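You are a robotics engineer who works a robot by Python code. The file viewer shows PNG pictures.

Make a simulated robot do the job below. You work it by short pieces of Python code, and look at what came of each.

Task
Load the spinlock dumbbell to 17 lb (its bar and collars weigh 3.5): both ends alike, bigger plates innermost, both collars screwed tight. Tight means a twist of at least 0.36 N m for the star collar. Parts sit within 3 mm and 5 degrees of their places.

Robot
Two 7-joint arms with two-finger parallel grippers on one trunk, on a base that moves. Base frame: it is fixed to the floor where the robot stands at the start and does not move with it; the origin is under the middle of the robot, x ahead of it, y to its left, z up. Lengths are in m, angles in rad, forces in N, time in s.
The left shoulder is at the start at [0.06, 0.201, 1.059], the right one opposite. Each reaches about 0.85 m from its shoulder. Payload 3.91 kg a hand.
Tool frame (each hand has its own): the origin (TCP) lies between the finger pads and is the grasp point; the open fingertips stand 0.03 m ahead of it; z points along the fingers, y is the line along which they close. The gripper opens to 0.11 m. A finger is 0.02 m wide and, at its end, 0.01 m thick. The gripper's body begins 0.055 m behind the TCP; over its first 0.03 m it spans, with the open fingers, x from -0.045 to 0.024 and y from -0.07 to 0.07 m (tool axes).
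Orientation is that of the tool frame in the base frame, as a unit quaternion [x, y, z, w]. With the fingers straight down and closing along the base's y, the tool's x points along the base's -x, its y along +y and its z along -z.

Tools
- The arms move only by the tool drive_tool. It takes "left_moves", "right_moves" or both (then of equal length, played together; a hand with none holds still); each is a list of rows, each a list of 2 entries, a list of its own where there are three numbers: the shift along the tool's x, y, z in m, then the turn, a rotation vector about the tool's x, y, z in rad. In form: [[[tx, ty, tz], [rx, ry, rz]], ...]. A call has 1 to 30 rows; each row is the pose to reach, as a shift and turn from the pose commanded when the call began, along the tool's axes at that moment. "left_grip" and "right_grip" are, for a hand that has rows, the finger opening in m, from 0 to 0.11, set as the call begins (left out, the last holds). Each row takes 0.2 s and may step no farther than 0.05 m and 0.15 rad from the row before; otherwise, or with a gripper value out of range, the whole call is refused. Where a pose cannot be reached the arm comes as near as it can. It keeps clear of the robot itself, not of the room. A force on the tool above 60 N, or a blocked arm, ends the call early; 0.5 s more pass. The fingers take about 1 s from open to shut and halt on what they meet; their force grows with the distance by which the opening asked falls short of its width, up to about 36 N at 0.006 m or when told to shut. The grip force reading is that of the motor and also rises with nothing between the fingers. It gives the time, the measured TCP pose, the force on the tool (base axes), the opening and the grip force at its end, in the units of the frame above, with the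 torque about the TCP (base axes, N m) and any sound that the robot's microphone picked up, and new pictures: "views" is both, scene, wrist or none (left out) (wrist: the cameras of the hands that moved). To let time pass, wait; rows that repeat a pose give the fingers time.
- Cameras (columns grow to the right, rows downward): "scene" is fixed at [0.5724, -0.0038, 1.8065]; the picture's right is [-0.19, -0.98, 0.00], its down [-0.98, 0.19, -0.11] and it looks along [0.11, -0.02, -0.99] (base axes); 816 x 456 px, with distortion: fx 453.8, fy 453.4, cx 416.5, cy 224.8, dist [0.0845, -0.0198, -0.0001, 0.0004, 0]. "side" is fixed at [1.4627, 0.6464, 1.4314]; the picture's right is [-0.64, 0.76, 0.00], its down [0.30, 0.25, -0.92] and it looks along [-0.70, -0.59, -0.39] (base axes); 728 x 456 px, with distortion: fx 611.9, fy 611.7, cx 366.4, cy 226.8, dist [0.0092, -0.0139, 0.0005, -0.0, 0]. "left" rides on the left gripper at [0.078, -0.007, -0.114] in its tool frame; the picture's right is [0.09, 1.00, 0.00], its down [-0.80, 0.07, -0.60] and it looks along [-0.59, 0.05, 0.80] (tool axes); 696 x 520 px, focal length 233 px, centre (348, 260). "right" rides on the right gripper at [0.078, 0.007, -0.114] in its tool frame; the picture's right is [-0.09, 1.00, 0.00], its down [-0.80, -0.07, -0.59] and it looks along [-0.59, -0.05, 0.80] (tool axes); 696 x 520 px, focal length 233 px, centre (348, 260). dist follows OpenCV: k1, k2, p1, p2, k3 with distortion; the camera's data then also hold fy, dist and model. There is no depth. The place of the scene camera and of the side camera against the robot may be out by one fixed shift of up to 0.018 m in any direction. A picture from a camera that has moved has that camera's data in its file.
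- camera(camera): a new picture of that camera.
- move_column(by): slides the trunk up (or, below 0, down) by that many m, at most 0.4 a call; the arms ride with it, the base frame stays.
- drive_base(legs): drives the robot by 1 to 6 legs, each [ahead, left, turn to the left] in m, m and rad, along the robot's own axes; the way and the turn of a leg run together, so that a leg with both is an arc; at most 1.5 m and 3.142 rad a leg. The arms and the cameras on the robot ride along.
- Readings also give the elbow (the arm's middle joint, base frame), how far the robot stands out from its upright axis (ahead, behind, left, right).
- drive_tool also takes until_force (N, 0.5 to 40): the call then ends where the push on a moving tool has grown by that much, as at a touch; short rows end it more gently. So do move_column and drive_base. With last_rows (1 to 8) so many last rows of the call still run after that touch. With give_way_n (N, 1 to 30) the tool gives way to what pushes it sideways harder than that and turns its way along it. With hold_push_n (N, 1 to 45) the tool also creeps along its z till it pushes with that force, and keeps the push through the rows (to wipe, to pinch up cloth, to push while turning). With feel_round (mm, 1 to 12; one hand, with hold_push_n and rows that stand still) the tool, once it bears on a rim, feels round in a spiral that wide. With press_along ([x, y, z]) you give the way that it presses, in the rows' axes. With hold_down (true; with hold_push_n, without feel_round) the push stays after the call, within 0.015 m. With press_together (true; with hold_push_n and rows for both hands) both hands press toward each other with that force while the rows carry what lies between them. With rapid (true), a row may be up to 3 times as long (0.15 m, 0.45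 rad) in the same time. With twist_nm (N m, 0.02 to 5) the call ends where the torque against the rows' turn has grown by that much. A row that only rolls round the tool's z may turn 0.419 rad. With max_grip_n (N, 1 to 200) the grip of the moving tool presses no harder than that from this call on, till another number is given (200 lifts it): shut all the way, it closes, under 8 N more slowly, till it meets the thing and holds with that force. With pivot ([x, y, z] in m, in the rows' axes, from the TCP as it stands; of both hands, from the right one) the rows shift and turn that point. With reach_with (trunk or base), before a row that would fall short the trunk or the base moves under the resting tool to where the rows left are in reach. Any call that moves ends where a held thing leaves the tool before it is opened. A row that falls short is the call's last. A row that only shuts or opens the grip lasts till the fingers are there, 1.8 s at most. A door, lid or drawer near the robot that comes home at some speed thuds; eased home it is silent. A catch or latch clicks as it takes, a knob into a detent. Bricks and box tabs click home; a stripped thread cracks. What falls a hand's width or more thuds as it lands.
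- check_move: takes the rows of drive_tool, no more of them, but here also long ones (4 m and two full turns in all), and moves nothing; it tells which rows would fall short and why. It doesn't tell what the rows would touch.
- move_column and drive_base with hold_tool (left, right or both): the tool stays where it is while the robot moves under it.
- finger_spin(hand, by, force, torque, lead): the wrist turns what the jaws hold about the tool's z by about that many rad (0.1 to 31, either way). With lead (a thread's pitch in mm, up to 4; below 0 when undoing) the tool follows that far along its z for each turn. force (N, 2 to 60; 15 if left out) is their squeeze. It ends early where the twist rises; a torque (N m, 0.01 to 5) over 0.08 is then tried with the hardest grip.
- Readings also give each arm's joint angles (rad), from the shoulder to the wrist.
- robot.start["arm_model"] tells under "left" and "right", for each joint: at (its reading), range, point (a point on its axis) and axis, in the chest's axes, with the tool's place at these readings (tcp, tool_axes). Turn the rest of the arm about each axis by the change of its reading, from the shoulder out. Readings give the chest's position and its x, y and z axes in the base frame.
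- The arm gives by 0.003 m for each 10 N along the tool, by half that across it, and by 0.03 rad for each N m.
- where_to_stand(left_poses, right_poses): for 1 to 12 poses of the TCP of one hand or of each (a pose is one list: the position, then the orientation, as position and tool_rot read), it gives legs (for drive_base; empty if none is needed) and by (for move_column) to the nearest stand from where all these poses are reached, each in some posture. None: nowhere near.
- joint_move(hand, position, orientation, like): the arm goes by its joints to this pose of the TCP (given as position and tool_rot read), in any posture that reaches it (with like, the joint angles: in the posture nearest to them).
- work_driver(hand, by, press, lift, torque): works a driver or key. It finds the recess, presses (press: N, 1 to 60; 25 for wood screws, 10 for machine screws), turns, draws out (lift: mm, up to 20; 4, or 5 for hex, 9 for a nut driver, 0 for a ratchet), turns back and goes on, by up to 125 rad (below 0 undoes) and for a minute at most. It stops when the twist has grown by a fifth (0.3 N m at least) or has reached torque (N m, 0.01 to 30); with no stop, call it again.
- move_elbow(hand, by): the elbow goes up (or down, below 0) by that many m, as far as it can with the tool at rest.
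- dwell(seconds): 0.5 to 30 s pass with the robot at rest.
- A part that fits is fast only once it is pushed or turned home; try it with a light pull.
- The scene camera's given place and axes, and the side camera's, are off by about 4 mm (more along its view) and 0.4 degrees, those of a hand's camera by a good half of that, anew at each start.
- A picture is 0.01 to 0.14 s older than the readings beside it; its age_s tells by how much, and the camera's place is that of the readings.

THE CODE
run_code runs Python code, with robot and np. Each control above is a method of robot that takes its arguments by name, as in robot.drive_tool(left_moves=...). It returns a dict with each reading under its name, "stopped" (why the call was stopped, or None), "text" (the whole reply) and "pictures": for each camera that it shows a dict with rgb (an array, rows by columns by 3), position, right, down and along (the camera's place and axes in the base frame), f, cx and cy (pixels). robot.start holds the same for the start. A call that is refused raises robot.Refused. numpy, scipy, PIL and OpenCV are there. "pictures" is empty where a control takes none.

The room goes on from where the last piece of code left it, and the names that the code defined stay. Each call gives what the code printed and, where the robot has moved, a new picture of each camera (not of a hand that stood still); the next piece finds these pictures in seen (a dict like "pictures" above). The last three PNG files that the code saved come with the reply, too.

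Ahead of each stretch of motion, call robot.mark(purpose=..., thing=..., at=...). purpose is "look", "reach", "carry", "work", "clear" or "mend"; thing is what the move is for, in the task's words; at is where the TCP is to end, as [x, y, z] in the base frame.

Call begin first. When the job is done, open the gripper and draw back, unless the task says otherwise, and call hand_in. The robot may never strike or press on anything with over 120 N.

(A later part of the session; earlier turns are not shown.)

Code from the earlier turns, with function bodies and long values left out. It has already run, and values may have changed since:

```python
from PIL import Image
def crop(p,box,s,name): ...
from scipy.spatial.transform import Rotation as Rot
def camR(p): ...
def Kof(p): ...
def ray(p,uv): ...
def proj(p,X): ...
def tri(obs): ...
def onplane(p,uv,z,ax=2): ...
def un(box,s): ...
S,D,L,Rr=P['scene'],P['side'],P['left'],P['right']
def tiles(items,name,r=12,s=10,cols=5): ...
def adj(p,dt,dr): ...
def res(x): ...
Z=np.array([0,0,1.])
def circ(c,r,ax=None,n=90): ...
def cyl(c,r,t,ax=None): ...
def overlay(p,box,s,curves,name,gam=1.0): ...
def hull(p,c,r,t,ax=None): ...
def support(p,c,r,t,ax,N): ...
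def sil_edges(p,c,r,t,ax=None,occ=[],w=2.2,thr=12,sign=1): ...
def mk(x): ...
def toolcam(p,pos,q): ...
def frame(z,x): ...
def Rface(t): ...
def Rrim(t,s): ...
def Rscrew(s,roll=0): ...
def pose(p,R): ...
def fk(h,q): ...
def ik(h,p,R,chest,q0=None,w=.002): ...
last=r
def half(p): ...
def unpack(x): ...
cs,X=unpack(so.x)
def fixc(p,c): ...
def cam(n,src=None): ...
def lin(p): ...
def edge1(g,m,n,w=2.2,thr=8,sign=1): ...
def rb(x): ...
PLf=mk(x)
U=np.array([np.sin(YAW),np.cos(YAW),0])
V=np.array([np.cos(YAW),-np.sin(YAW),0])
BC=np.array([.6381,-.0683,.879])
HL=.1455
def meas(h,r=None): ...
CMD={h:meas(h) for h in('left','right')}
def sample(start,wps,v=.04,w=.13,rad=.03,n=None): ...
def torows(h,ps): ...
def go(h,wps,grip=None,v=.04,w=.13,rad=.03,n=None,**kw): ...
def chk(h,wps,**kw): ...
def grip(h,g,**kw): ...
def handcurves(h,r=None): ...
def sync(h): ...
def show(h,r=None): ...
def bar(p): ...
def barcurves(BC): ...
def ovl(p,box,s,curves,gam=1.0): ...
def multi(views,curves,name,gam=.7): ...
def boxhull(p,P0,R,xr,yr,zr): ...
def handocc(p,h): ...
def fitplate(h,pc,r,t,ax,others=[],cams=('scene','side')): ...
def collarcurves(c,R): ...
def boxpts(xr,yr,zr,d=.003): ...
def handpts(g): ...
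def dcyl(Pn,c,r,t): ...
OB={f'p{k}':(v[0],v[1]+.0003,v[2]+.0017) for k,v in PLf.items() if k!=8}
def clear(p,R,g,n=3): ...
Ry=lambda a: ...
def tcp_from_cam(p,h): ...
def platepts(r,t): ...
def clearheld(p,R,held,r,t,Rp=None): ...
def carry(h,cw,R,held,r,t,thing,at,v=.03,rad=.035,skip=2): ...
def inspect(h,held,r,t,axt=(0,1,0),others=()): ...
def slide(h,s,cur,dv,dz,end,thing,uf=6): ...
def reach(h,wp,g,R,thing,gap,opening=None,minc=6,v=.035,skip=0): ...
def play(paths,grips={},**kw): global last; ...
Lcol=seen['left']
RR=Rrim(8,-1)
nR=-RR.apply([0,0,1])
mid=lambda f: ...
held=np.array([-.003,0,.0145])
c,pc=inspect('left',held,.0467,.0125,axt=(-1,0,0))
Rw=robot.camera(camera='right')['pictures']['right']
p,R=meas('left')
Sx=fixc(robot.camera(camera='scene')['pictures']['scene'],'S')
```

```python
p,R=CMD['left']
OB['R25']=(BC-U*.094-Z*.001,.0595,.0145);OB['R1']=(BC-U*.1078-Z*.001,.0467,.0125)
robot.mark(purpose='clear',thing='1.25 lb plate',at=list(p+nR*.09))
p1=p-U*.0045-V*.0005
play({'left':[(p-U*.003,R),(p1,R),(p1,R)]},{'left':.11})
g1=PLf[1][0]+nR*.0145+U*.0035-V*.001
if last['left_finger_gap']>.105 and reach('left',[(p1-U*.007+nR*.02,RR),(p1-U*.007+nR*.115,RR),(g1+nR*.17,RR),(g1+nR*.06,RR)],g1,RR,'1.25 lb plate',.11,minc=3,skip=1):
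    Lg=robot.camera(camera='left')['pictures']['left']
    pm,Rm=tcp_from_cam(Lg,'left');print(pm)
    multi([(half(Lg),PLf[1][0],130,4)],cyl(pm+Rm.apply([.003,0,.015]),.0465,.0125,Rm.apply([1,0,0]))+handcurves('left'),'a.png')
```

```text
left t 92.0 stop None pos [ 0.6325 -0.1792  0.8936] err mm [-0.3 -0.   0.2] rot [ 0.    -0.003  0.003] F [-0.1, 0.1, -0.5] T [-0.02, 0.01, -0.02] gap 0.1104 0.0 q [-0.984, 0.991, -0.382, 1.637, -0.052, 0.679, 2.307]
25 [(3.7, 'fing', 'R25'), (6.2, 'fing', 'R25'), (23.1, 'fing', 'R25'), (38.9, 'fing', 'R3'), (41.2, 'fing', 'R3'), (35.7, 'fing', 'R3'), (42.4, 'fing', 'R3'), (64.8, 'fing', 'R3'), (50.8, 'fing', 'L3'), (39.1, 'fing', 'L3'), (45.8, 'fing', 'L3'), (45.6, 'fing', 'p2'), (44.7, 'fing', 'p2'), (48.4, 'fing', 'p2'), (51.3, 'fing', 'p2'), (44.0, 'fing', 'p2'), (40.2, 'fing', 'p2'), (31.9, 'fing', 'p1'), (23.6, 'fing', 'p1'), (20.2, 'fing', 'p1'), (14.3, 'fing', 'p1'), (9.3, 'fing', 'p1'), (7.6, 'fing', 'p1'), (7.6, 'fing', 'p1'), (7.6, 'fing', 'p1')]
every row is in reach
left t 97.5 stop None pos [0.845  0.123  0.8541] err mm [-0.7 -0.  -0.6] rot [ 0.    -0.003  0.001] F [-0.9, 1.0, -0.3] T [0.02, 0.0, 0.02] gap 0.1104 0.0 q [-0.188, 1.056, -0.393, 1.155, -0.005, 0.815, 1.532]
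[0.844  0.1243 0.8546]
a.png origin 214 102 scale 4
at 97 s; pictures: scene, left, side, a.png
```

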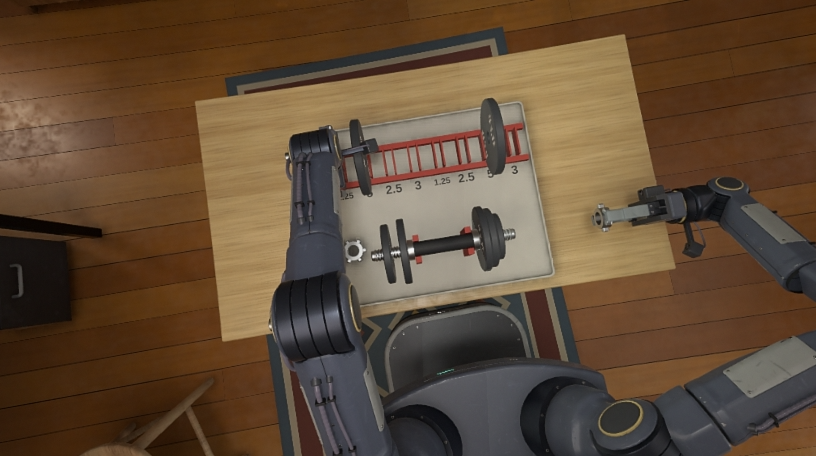

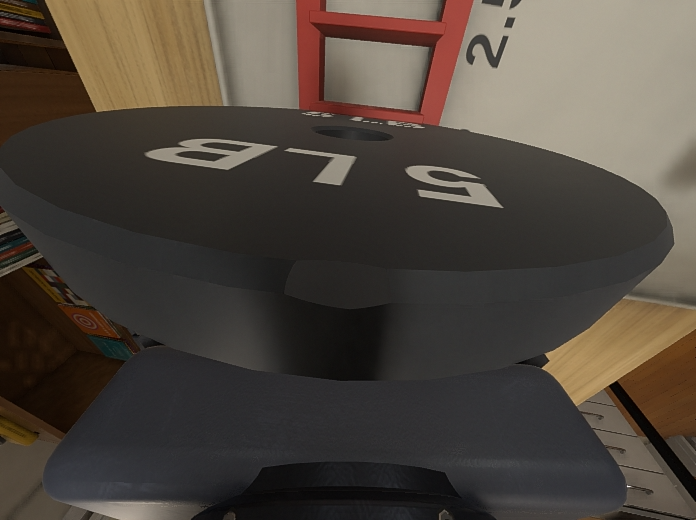

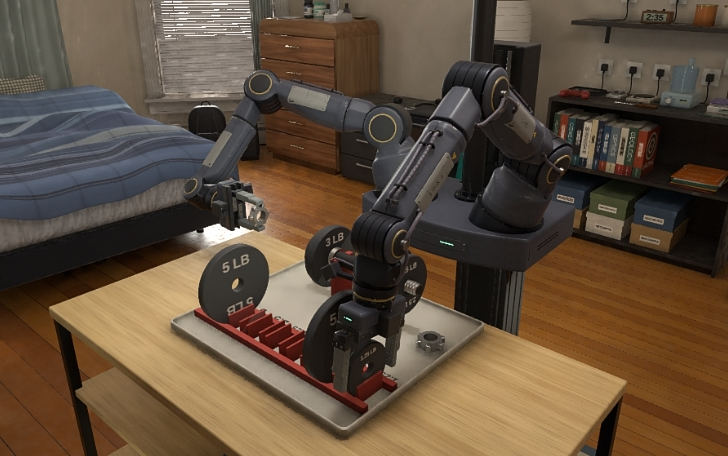

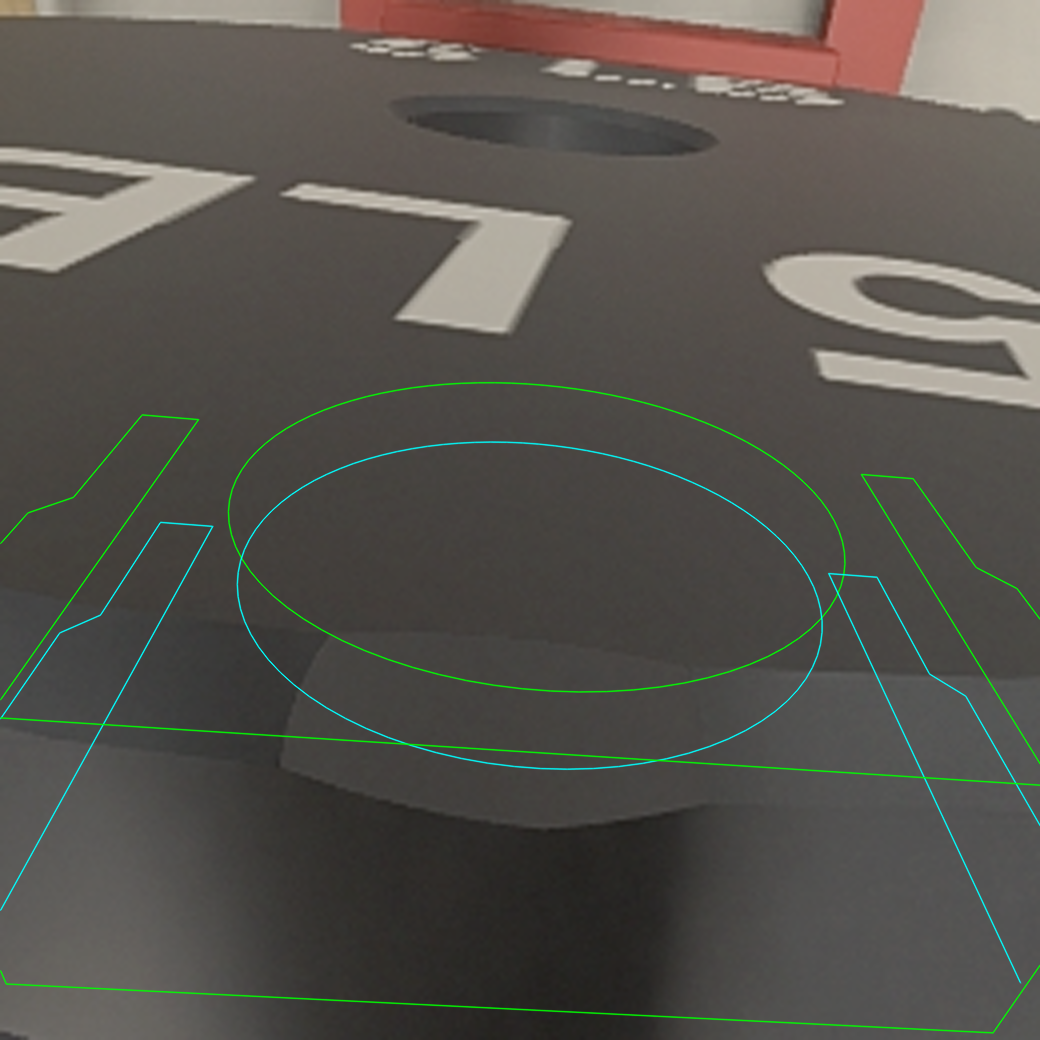

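```python
p,R=CMD['left'];p=p-U*.0012
play({'left':[(p,R)]*5},{'left':0.0},max_grip_n=22)
if .09<last['left_finger_gap']<.096:
    OB.pop('p1');held=np.array([.003,0,.0145]);print(meas('left')[1].inv().apply(PLf[1][0]-meas('left')[0]))
    c0=CMD['left'][0]+RR.apply(held)
    carry('left',[c0+Z*.058,c0+Z*.058-V*.08,BC+U*.175+Z*.002,BC+U*.161+V*.0003+Z*.0003],RR,held,.0467,.0125,'1.25 lb plate',BC+U*.1075,v=.025,rad=.022)
```

```text
left t 98.7 stop None pos [0.8444 0.1211 0.8542] err mm [-1.2 -0.7 -0.5] rot [0.002 0.001 0.004] F [-3.3, 0.0, 1.6] T [0.02, 0.27, -0.03] gap 0.0935 21.2 q [-0.194, 1.058, -0.394, 1.157, -0.005, 0.819, 1.538]
    {'left_mean force': [-1.33, -0.13, 0.33], 'right_mean force': [0.13, -0.37, -1.12]}
[ 0.0016 -0.0023  0.0143]
13 [(14.7, 'wrist', 'p2'), (25.4, 'house', 'p2'), (29.9, 'rail', 'p2'), (33.7, 'rail', 'p2'), (35.6, 'rail', 'p2'), (37.8, 'rail', 'p2'), (36.9, 'fing', 'p2'), (33.5, 'fing', 'p2'), (31.2, 'fing', 'bar'), (27.8, 'fing', 'bar'), (24.1, 'bar'), (17.0, 'bar'), (9.4, 'bar')]
every row is in reach
left t 101.6 stop None pos [0.6392 0.0952 0.8948] err mm [-1.7 -0.5  1.1] rot [ 0.003 -0.003  0.002] F [0.6, 0.1, -5.8] T [0.02, -0.01, -0.01] gap 0.0935 21.3 q [-0.52, 0.609, -0.534, 2.035, -0.14, 0.447, 1.724]
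at 102 s; pictures: scene, left, side
```

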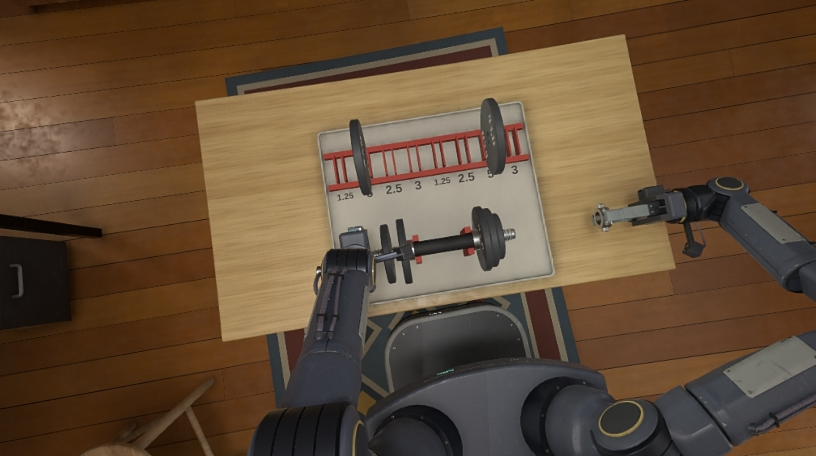

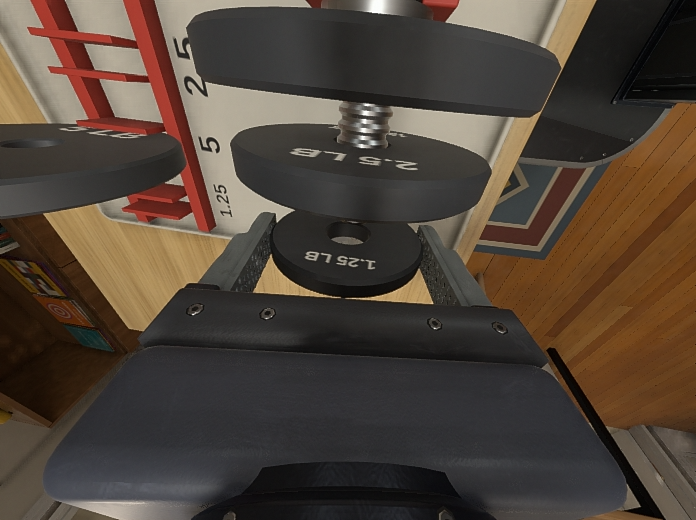

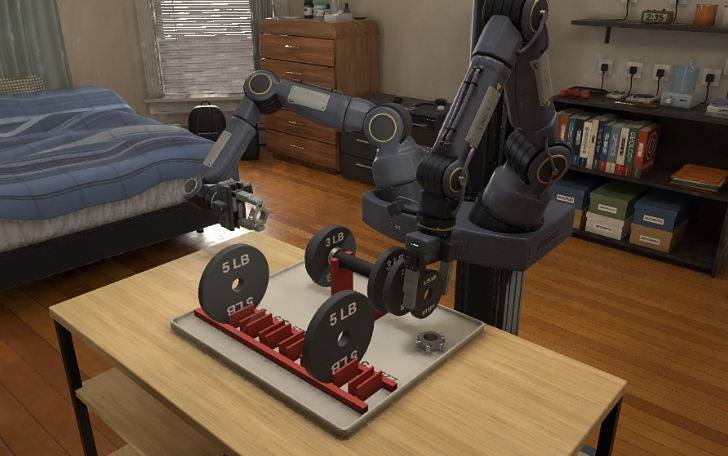

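```python
c,pc=inspect('left',held,.0467,.0125,axt=(-1,0,0))
cu=cyl(pc,.0467,.0125)+cyl(pc,.0145,.0125)+barcurves(BC)[-2:]+cyl(*OB['L25'])
multi([(cam('side'),pc,42,8),(cam('scene'),pc,42,8)],cu,'a.png');multi([(half(seen['left']),pc,125,4)],cu,'b.png')
```

```text
cam tcp [0.6395 0.0947 0.895 ] [0.6392 0.0952 0.8948] axis -0.0022007774464384727 0.0032302191605632913
fit [ -0.0305 160.5298  -2.1185] r 0.0462 model [ -1.3235 160.5194   1.4383] n [0, 35] rms 0.18
a.png origin 384 249 scale 8
a.png origin 322 215 scale 8
b.png origin 223 111 scale 4
a.png origin 384 249 scale 8
a.png origin 322 215 scale 8
b.png origin 223 111 scale 4
at 102 s; pictures: a.png, b.png
```

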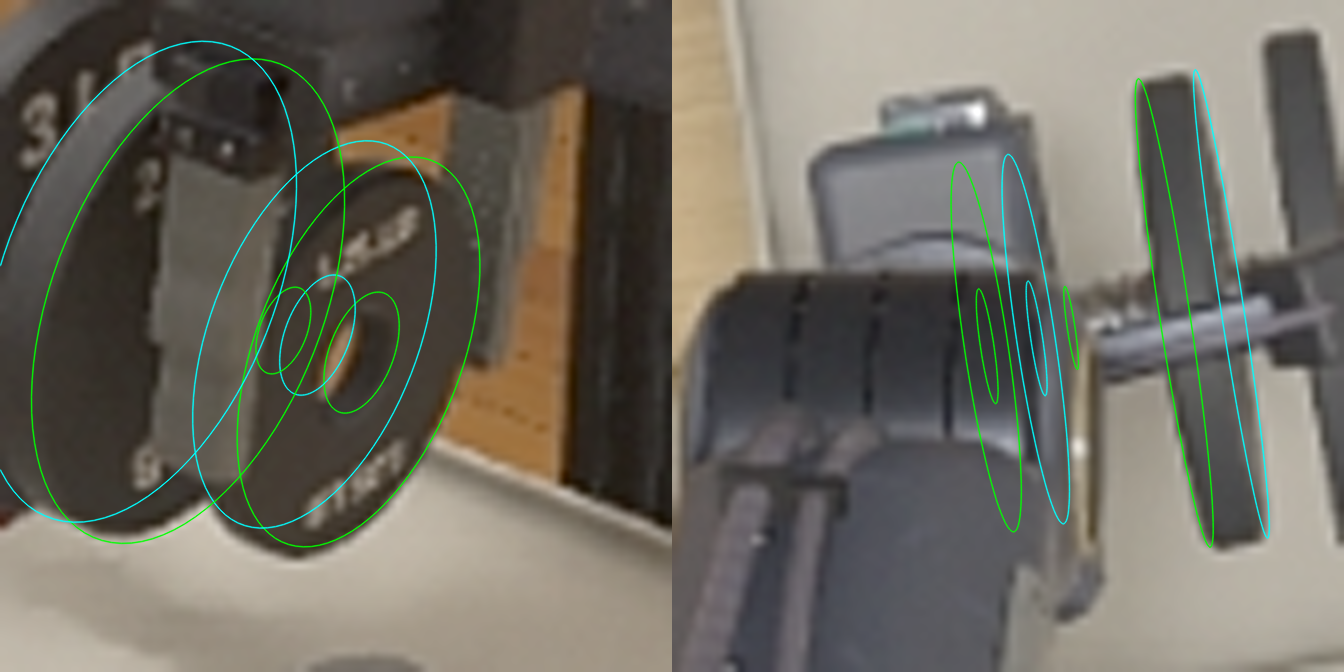

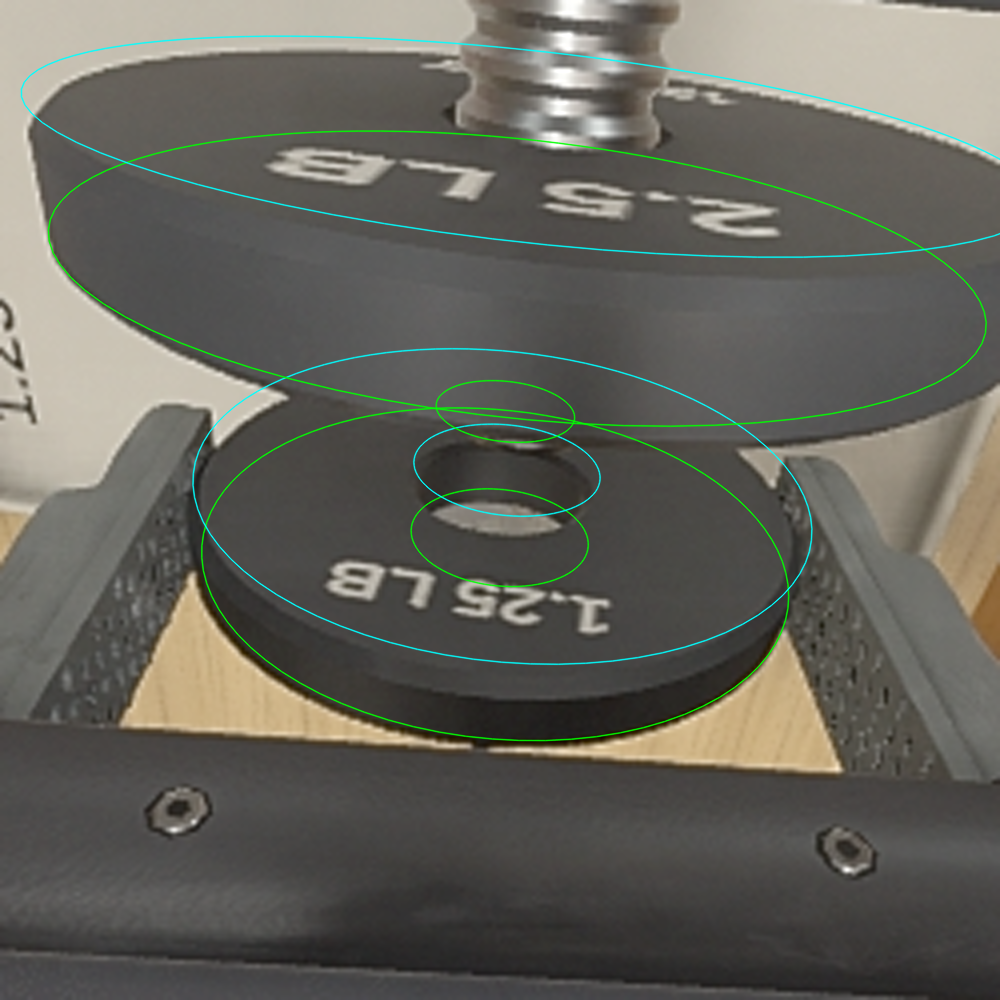

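```python
ims=[]
for d in([0,.1625,.0],[0.0005,.1615,-.0015]):
    cc=BC+V*d[0]+U*d[1]+Z*d[2]
    ims.append(ovl(cam('side'),(404,262,450,324),14,[circ(cc+U*.00625,.0145),circ(cc-U*.00625,.0145)]+cyl(cc,.0466,.0095),.45))
Image.fromarray(np.hstack(ims)).save('a.png')
```

```text
at 102 s; pictures: a.png
```

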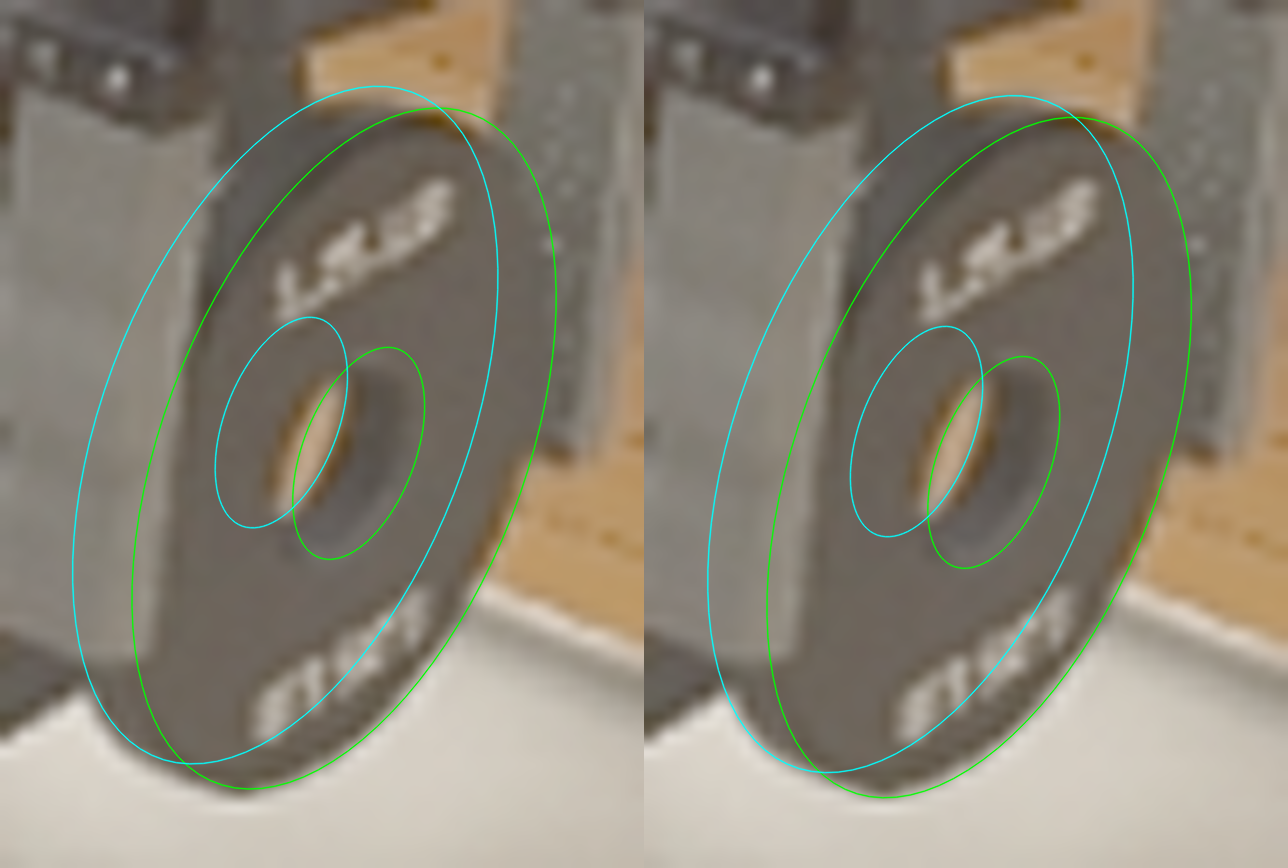

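```python
held=np.array([.001,0,.0168])
slide('left',1,.162,-.0007,.0018,.106,'1.25 lb plate',uf=13)
```

```text
left t 104.4 stop None pos [0.6369 0.0445 0.8935] err mm [-1.8  4.8 -2. ] rot [ 0.003 -0.003  0.005] F [1.4, 10.7, -7.8] T [-0.04, -0.02, -0.06] gap 0.0935 21.0 q [-0.663, 0.672, -0.538, 2.021, -0.105, 0.456, 1.848]
[ -1.9025 111.7867  -2.1315]
at 104 s; pictures: scene, left, side
```

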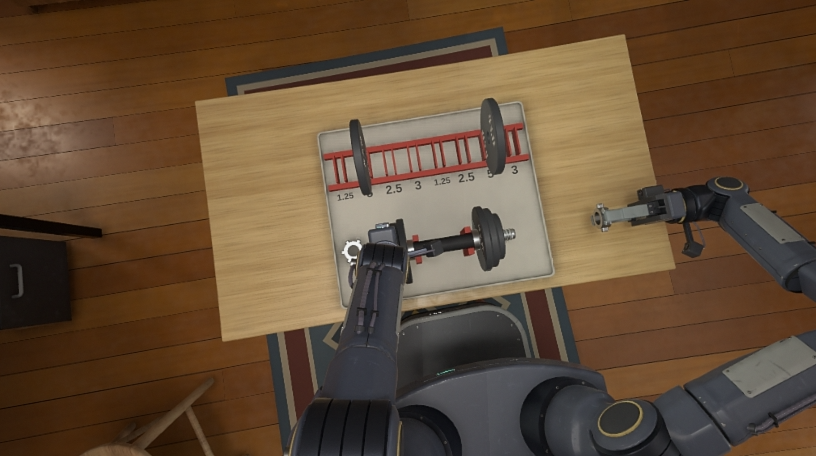

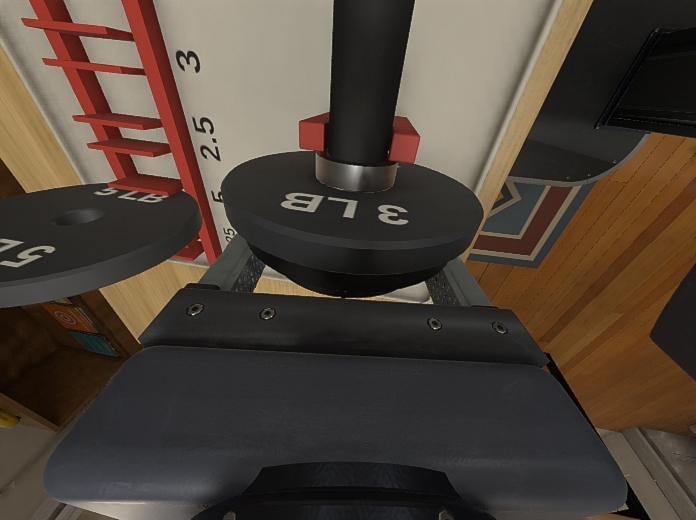

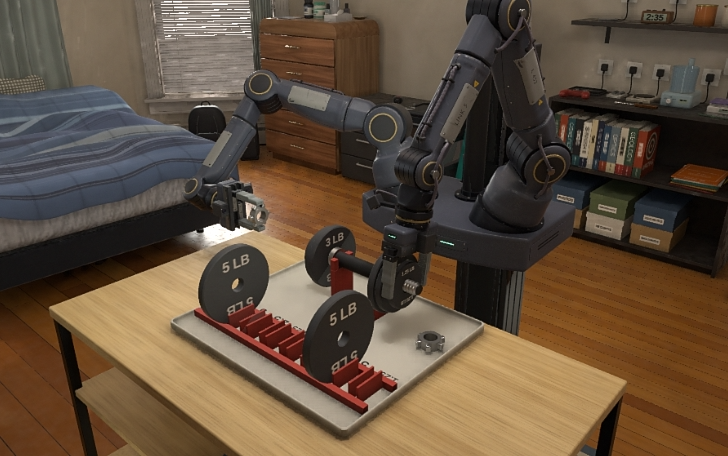

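```python
p,R=CMD['left']
OB['L25']=(BC+U*.0955-Z*.001,.0595,.0145);OB['L1']=(BC+U*.111-Z*.001,.0467,.0125)
robot.mark(purpose='clear',thing='1.25 lb plate',at=list(p+nR*.1))
p1=p+U*.0048-V*.001-Z*.0015
play({'left':[(p+U*.002,R),(p1,R),(p1,R)]},{'left':.11})
if last['left_finger_gap']>.105:
    gH=BC+nR*.006+V*.001
    ps=sample(CMD['left'],[(p1+U*.007+nR*.02,RR),(p1+U*.007+nR*.11,RR),(gH+nR*.118,RR),(gH+nR*.05,RR)],v=.03,rad=.03)
    ps+=sample(ps[-1],[(gH,RR)],v=.018)
    cl=[clear(*q,.11,1)[0] for q in ps];print(cl)
    if min(c[0] for c in cl[1:])>3:
        robot.mark(purpose='reach',thing='bar',at=list(gH));play({'left':ps})
```

```text
left t 105.2 stop None pos [0.6373 0.0422 0.894 ] err mm [-0.5 -2.4  0. ] rot [ 0.002 -0.008  0.002] F [0.6, 4.1, 0.5] T [-0.06, -0.04, 0.01] gap 0.11 0.1 q [-0.66, 0.674, -0.536, 2.023, -0.105, 0.45, 1.845]
[(3.7, 'fing', 'L25'), (6.5, 'fing', 'L25'), (15.0, 'fing', 'L25'), (34.8, 'fing', 'L25'), (43.5, 'fing', 'L3'), (45.2, 'fing', 'L3'), (46.3, 'fing', 'L3'), (59.2, 'fing', 'L3'), (67.2, 'fing', 'L3'), (63.9, 'fing', 'L3'), (50.4, 'fing', 'handle'), (45.4, 'fing', 'handle'), (43.0, 'fing', 'handle'), (40.1, 'fing', 'handle'), (31.9, 'box', 'L3'), (27.7, 'box', 'L3'), (27.2, 'box', 'L3')]
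left t 108.9 stop None pos [ 0.6372 -0.069   0.886 ] err mm [-1.1 -0.7  1.1] rot [ 0.003 -0.003  0.004] F [-0.2, -0.3, 0.1] T [0.02, 0.01, -0.04] gap 0.11 0.0 q [-0.866, 0.855, -0.48, 1.878, -0.033, 0.517, 2.072]
at 109 s; pictures: scene, left, side
```

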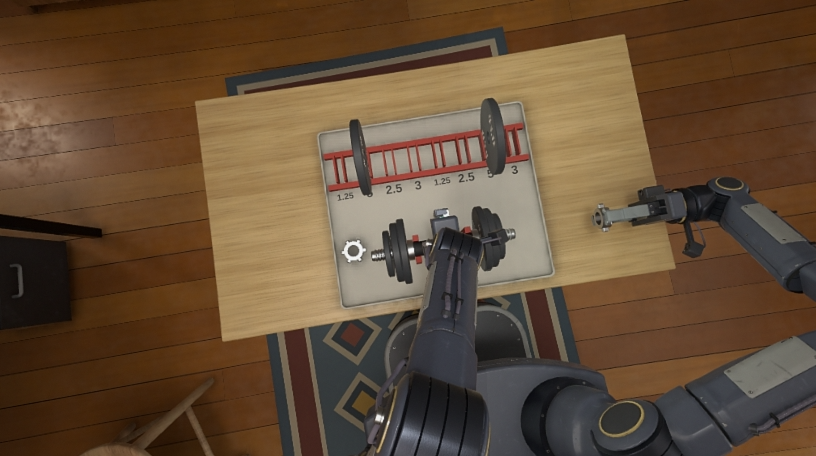

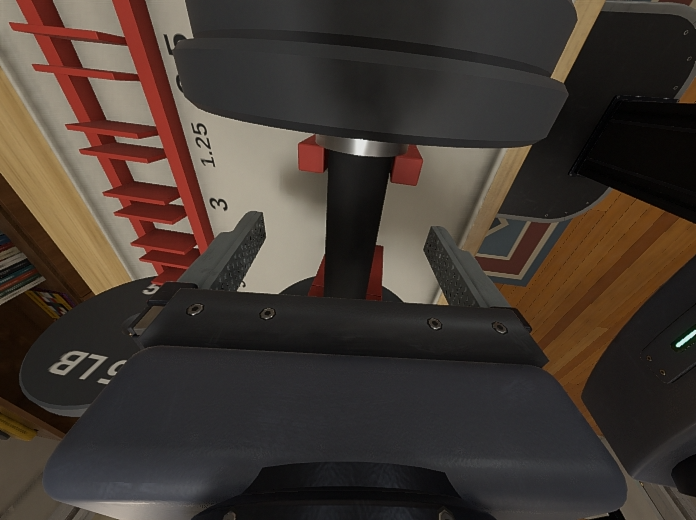

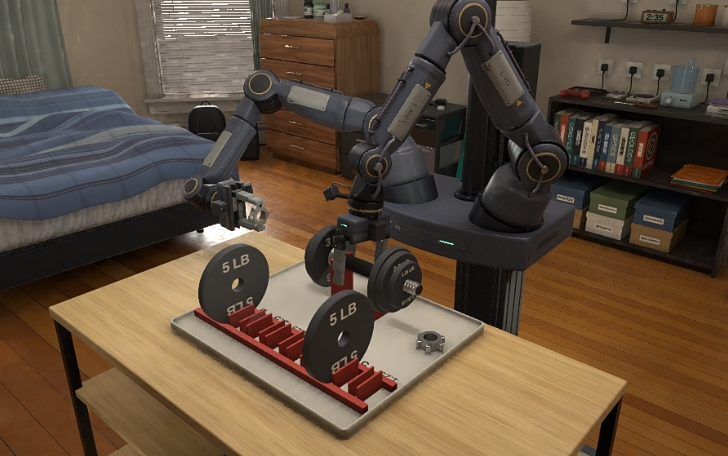

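```python
print(bar(tcp_from_cam(seen['left'],'left')[0])*1000,bar(gH)*1000)
Rw=robot.camera(camera='right')['pictures']['right'];pm,Rm=tcp_from_cam(Rw,'right');print(pm,meas('right')[0])
def colmodel(pm,Rm,x=-.0007,y=0,z=.0128):
    Rc_=Rm*Rot.from_rotvec([np.pi,0,0]);c=pm+Rm.apply([x,y,z]);c2=pm+Rm.apply([x,y,z+.018])
    return collarcurves(c,Rc_)+[c2+Rc_.apply(circ([0,0,0],.013,Z)),c2+Rc_.apply(circ([0,0,0],.021,Z))]
cu=colmodel(pm,Rm)
overlay(half(Rw),(270,170,430,300),6,cu,'a.png',.7)
multi([(cam('scene'),pm+U*.02,22,14),(cam('side'),pm+U*.02,22,14)],cu,'b.png')
multi([(fixc(Lcol,'L'),pm+U*.02,65,5),(cam('scene'),BC-U*.11,40,8)],cu+barcurves(BC),'c.png')
```

```text
[-1.7599 -1.583   6.5196] [0.165  0.     5.9416]
[ 0.6295 -0.4024  0.9073] [ 0.6288 -0.401   0.9081]
b.png origin 582 196 scale 14
b.png origin 236 193 scale 14
c.png origin 49 139 scale 5
c.png origin 457 196 scale 8
at 109 s; pictures: a.png, b.png, c.png
```

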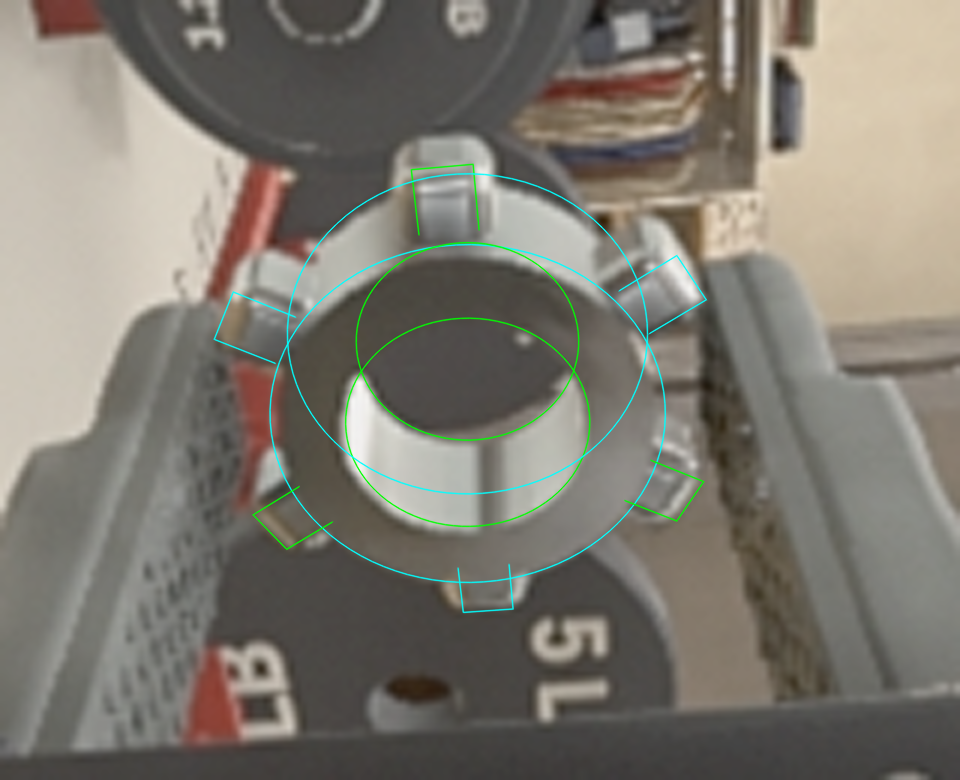

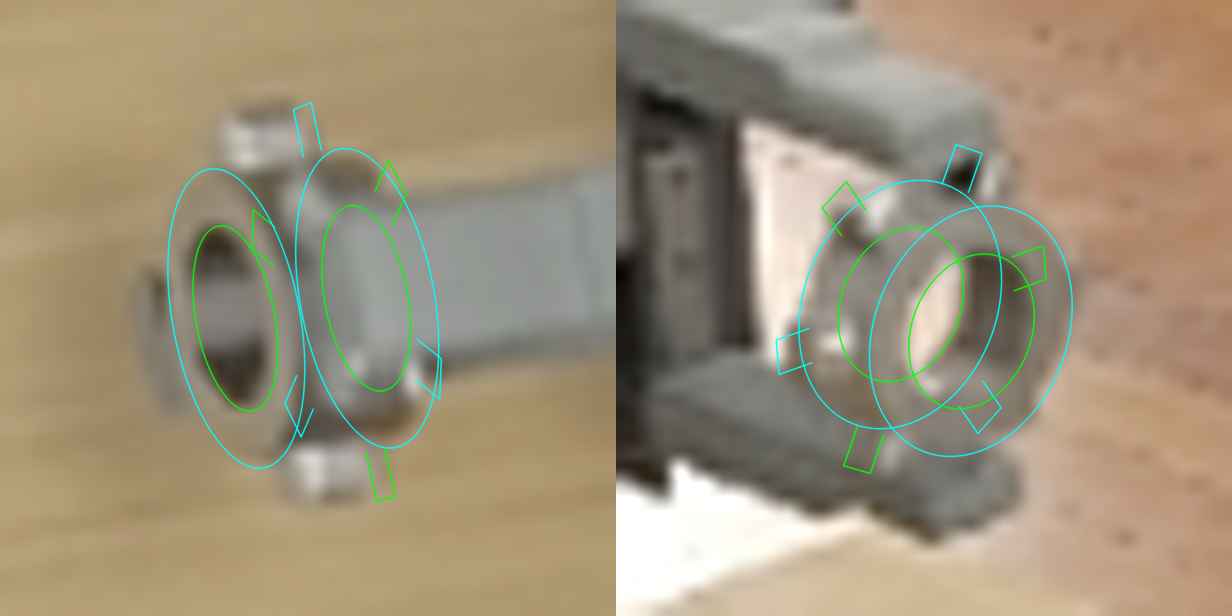

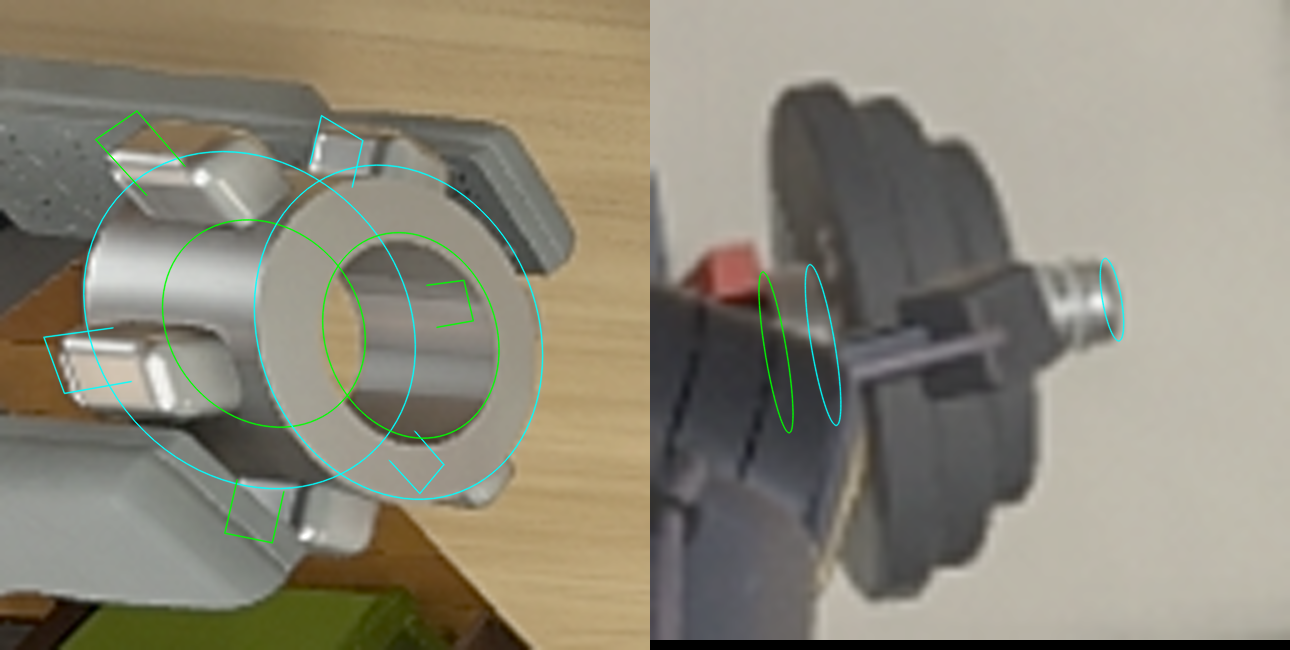

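```python
def barlines(p,BC,r,u0,u1):
    c=BC;w=np.cross(U,c-p['position']);w/=np.linalg.norm(w);return [np.array([c+U*u0+s*w*r,c+U*u1+s*w*r]) for s in(1,-1)]
posts=[X[n][None] for n in X if n.startswith('post')]
pl_=half(seen['left']);overlay(pl_,(240,120,460,310),5,barlines(pl_,BC,.0148,-.06,.06)+posts+handcurves('left'),'a.png',.7)
ps_=cam('scene');overlay(ps_,(360,205,530,285),8,barlines(ps_,BC,.0127,-.145,.145)+posts,'b.png',.8)
crop(S,(360,205,530,285),8,'c.png')
```

```text
at 109 s; pictures: a.png, b.png, c.png
```

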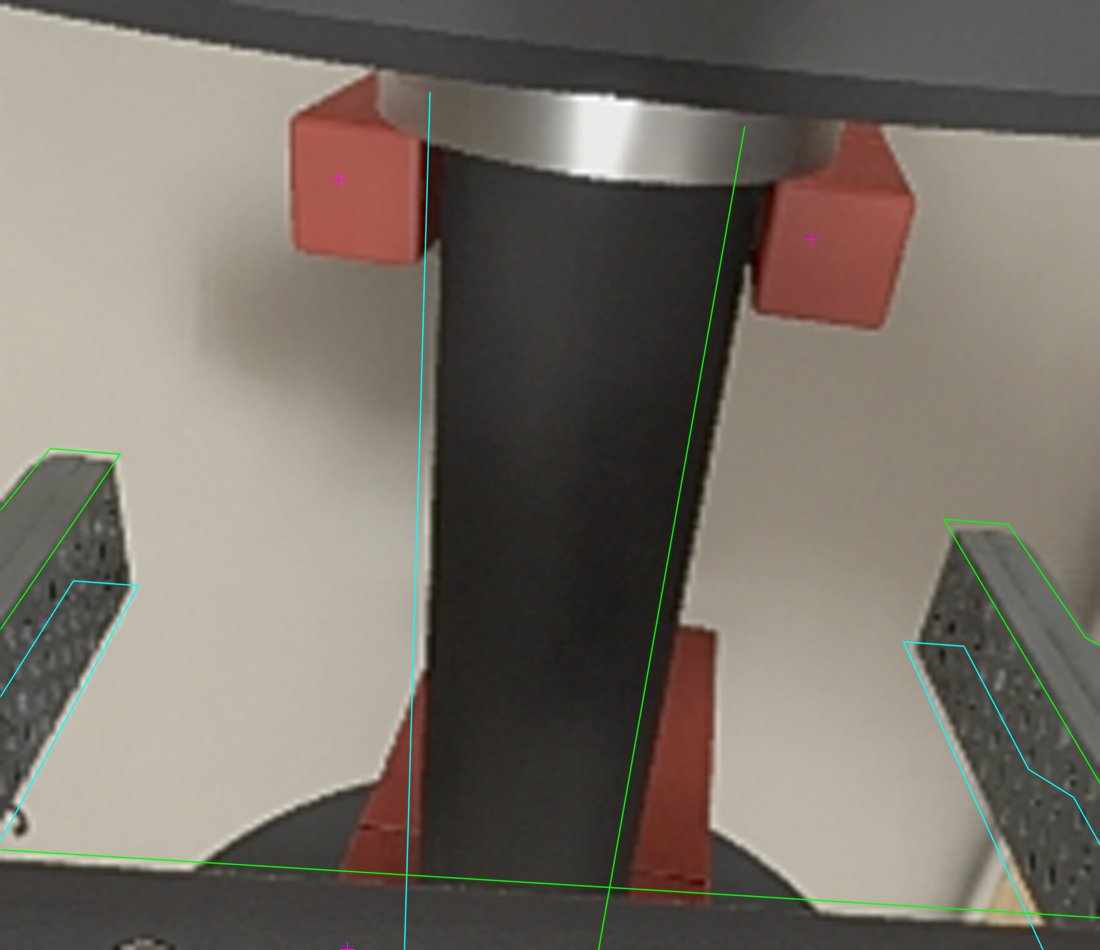

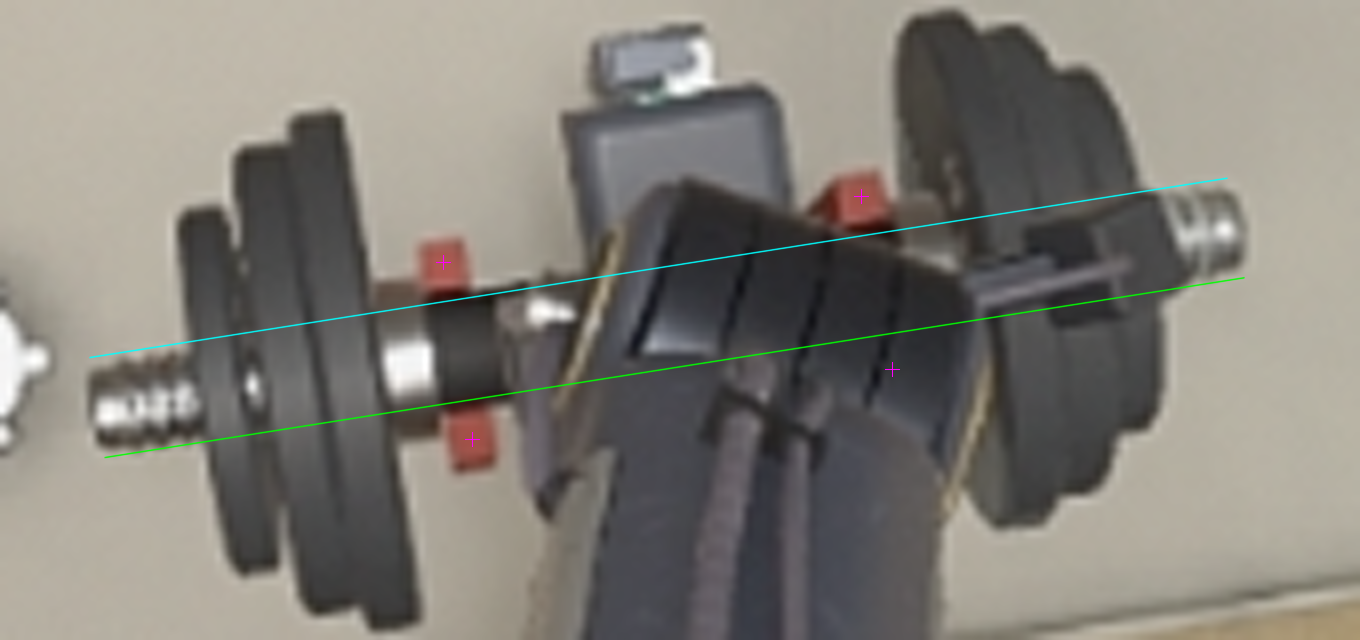

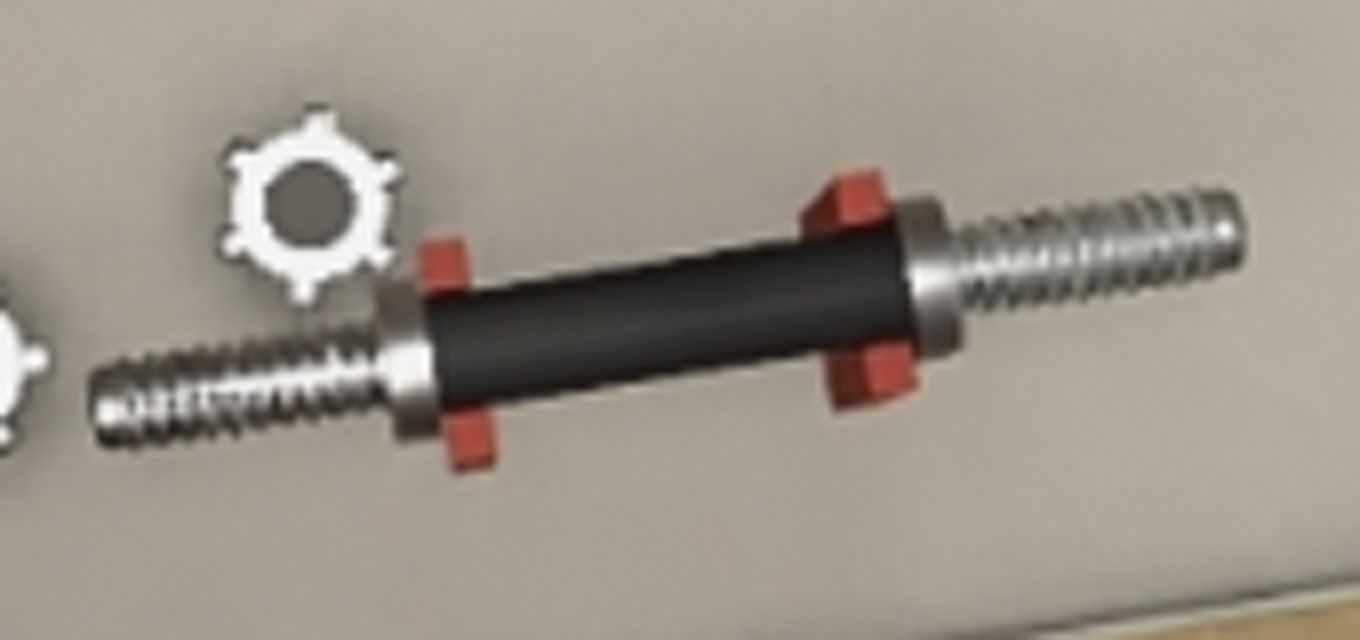

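```python
p,R=CMD['left']
play({'left':[(p-V*.0022,R)]*6},{'left':0.0},max_grip_n=200)
pS=BC-U*(HL+.008+.032)
ps=sample(CMD['right'],[(pS-U*.03,Rscrew(-1,-120)),(pS,Rscrew(-1,-120))],v=.02)
t=robot.check_move(right_moves=torows('right',ps))['text'];print(t)
if 'every row' in t:
    robot.mark(purpose='carry',thing='star collar',at=list(pS+U*.012));play({'right':ps})
```

```text
left t 110.2 stop None pos [ 0.6354 -0.0683  0.8856] err mm [-0.7 -0.1  0.7] rot [-0.003  0.002  0.005] F [-0.2, -0.4, 0.5] T [-0.08, -0.03, 0.03] gap 0.0297 36.0 q [-0.848, 0.845, -0.461, 1.881, -0.054, 0.52, 2.089]
    {'left_mean force': [-0.37, -0.45, 0.06], 'right_mean force': [0.2, -0.26, -1.25]}
every row is in reach
right t 112.6 stop None pos [ 0.6333 -0.2529  0.8794] err mm [0.3 0.8 0.4] rot [ 0.005  0.004 -0.002] F [0.6, 0.0, -1.3] T [-0.04, 0.0, 0.0] gap 0.0531 12.8 q [1.042, 1.199, 0.677, 1.676, 0.426, 1.133, -1.342]
at 113 s; pictures: scene, right, left, side
```

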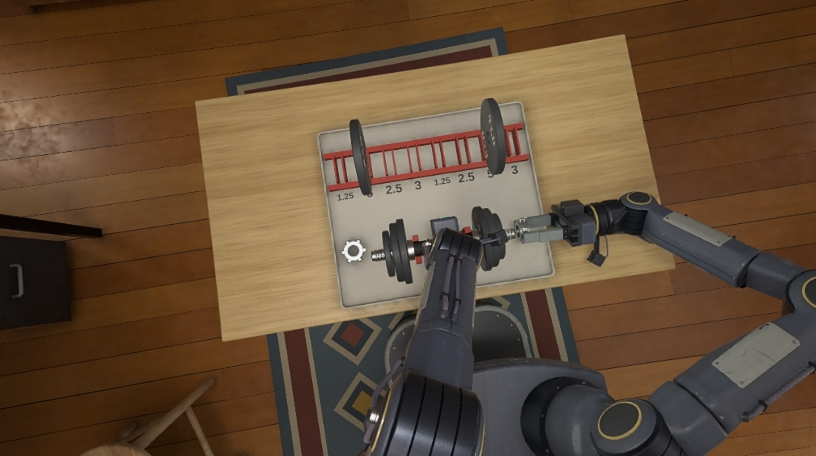

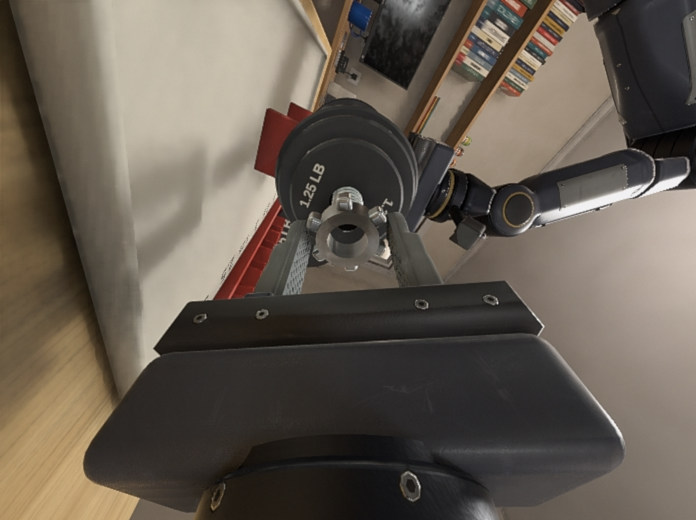

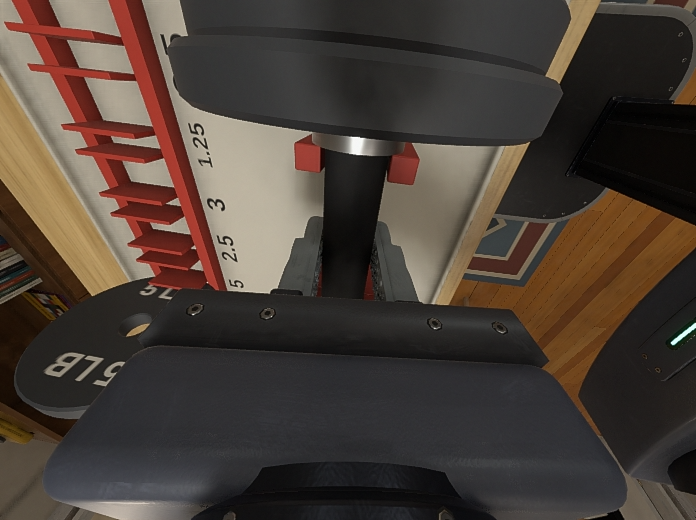

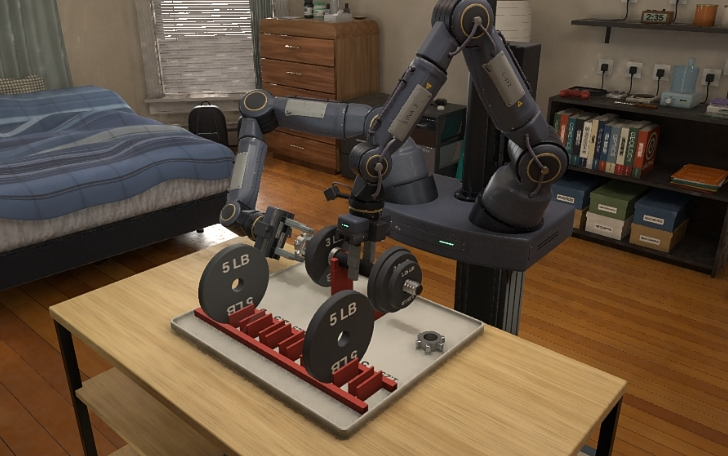

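```python
print(last['text'])
Rw=seen['right'];pm,Rm=tcp_from_cam(Rw,'right');print(bar(pm)*1000,Rm.apply([0,0,1])@V,Rm.apply([0,0,1])[2])
cu=colmodel(pm,Rm,x=-.0003)[-2:]+colmodel(pm,Rm,x=-.0003)[:2]+barcurves(BC)[-2:]
overlay(half(Rw),(260,120,440,300),6,cu,'a.png',.7)
multi([(cam('scene'),pm+U*.03,22,14),(cam('side'),pm+U*.02,22,14)],cu,'b.png')
```

```text
t: 112.6
left_position: [0.6354, -0.0683, 0.8856]
left_tool_rot: [-0.697, 0.713, -0.05, 0.048]
left_wrist_force: [0.8, -2.6, 1.2]
left_ft_torque: [0.36, 0.0, 0.15]
left_finger_gap: 0.0297
left_grip_force: 36.6
left_joint angles: [-0.852, 0.846, -0.461, 1.881, -0.054, 0.52, 2.091]
left_elbow: [0.4338, 0.0149, 1.3355]
right_position: [0.6333, -0.2529, 0.8794]
right_tool_rot: [-0.171, 0.684, 0.682, 0.192]
right_wrist_force: [0.6, 0.0, -1.3]
right_ft_torque: [-0.04, 0.0, 0.0]
right_finger_gap: 0.0531
right_grip_force: 12.8
right_joint angles: [1.042, 1.199, 0.677, 1.676, 0.426, 1.133, -1.342]
right_elbow: [0.4293, -0.5839, 1.0808]
right joints allow a turn about the tool's z of: [4.887, -2.618]
trunk travel left (down, up): [-0.503, 0.087]
robot x, y, heading: [0.2119, -0.0859, -0.001]
stands out: [0.474, 0.287, 0.297, 0.577]
chest position: [0.2113, -0.0874, 1.0626]
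chest axes: [[1.0, 0.0031, -0.002], [-0.0031, 1.0, 0.0014], [0.002, -0.0014, 1.0]]
[   1.7105 -184.7406    0.6437] 0.0006330077280873888 0.0022426021685026595
b.png origin 497 209 scale 14
b.png origin 281 222 scale 14
at 113 s; pictures: a.png, b.png
```

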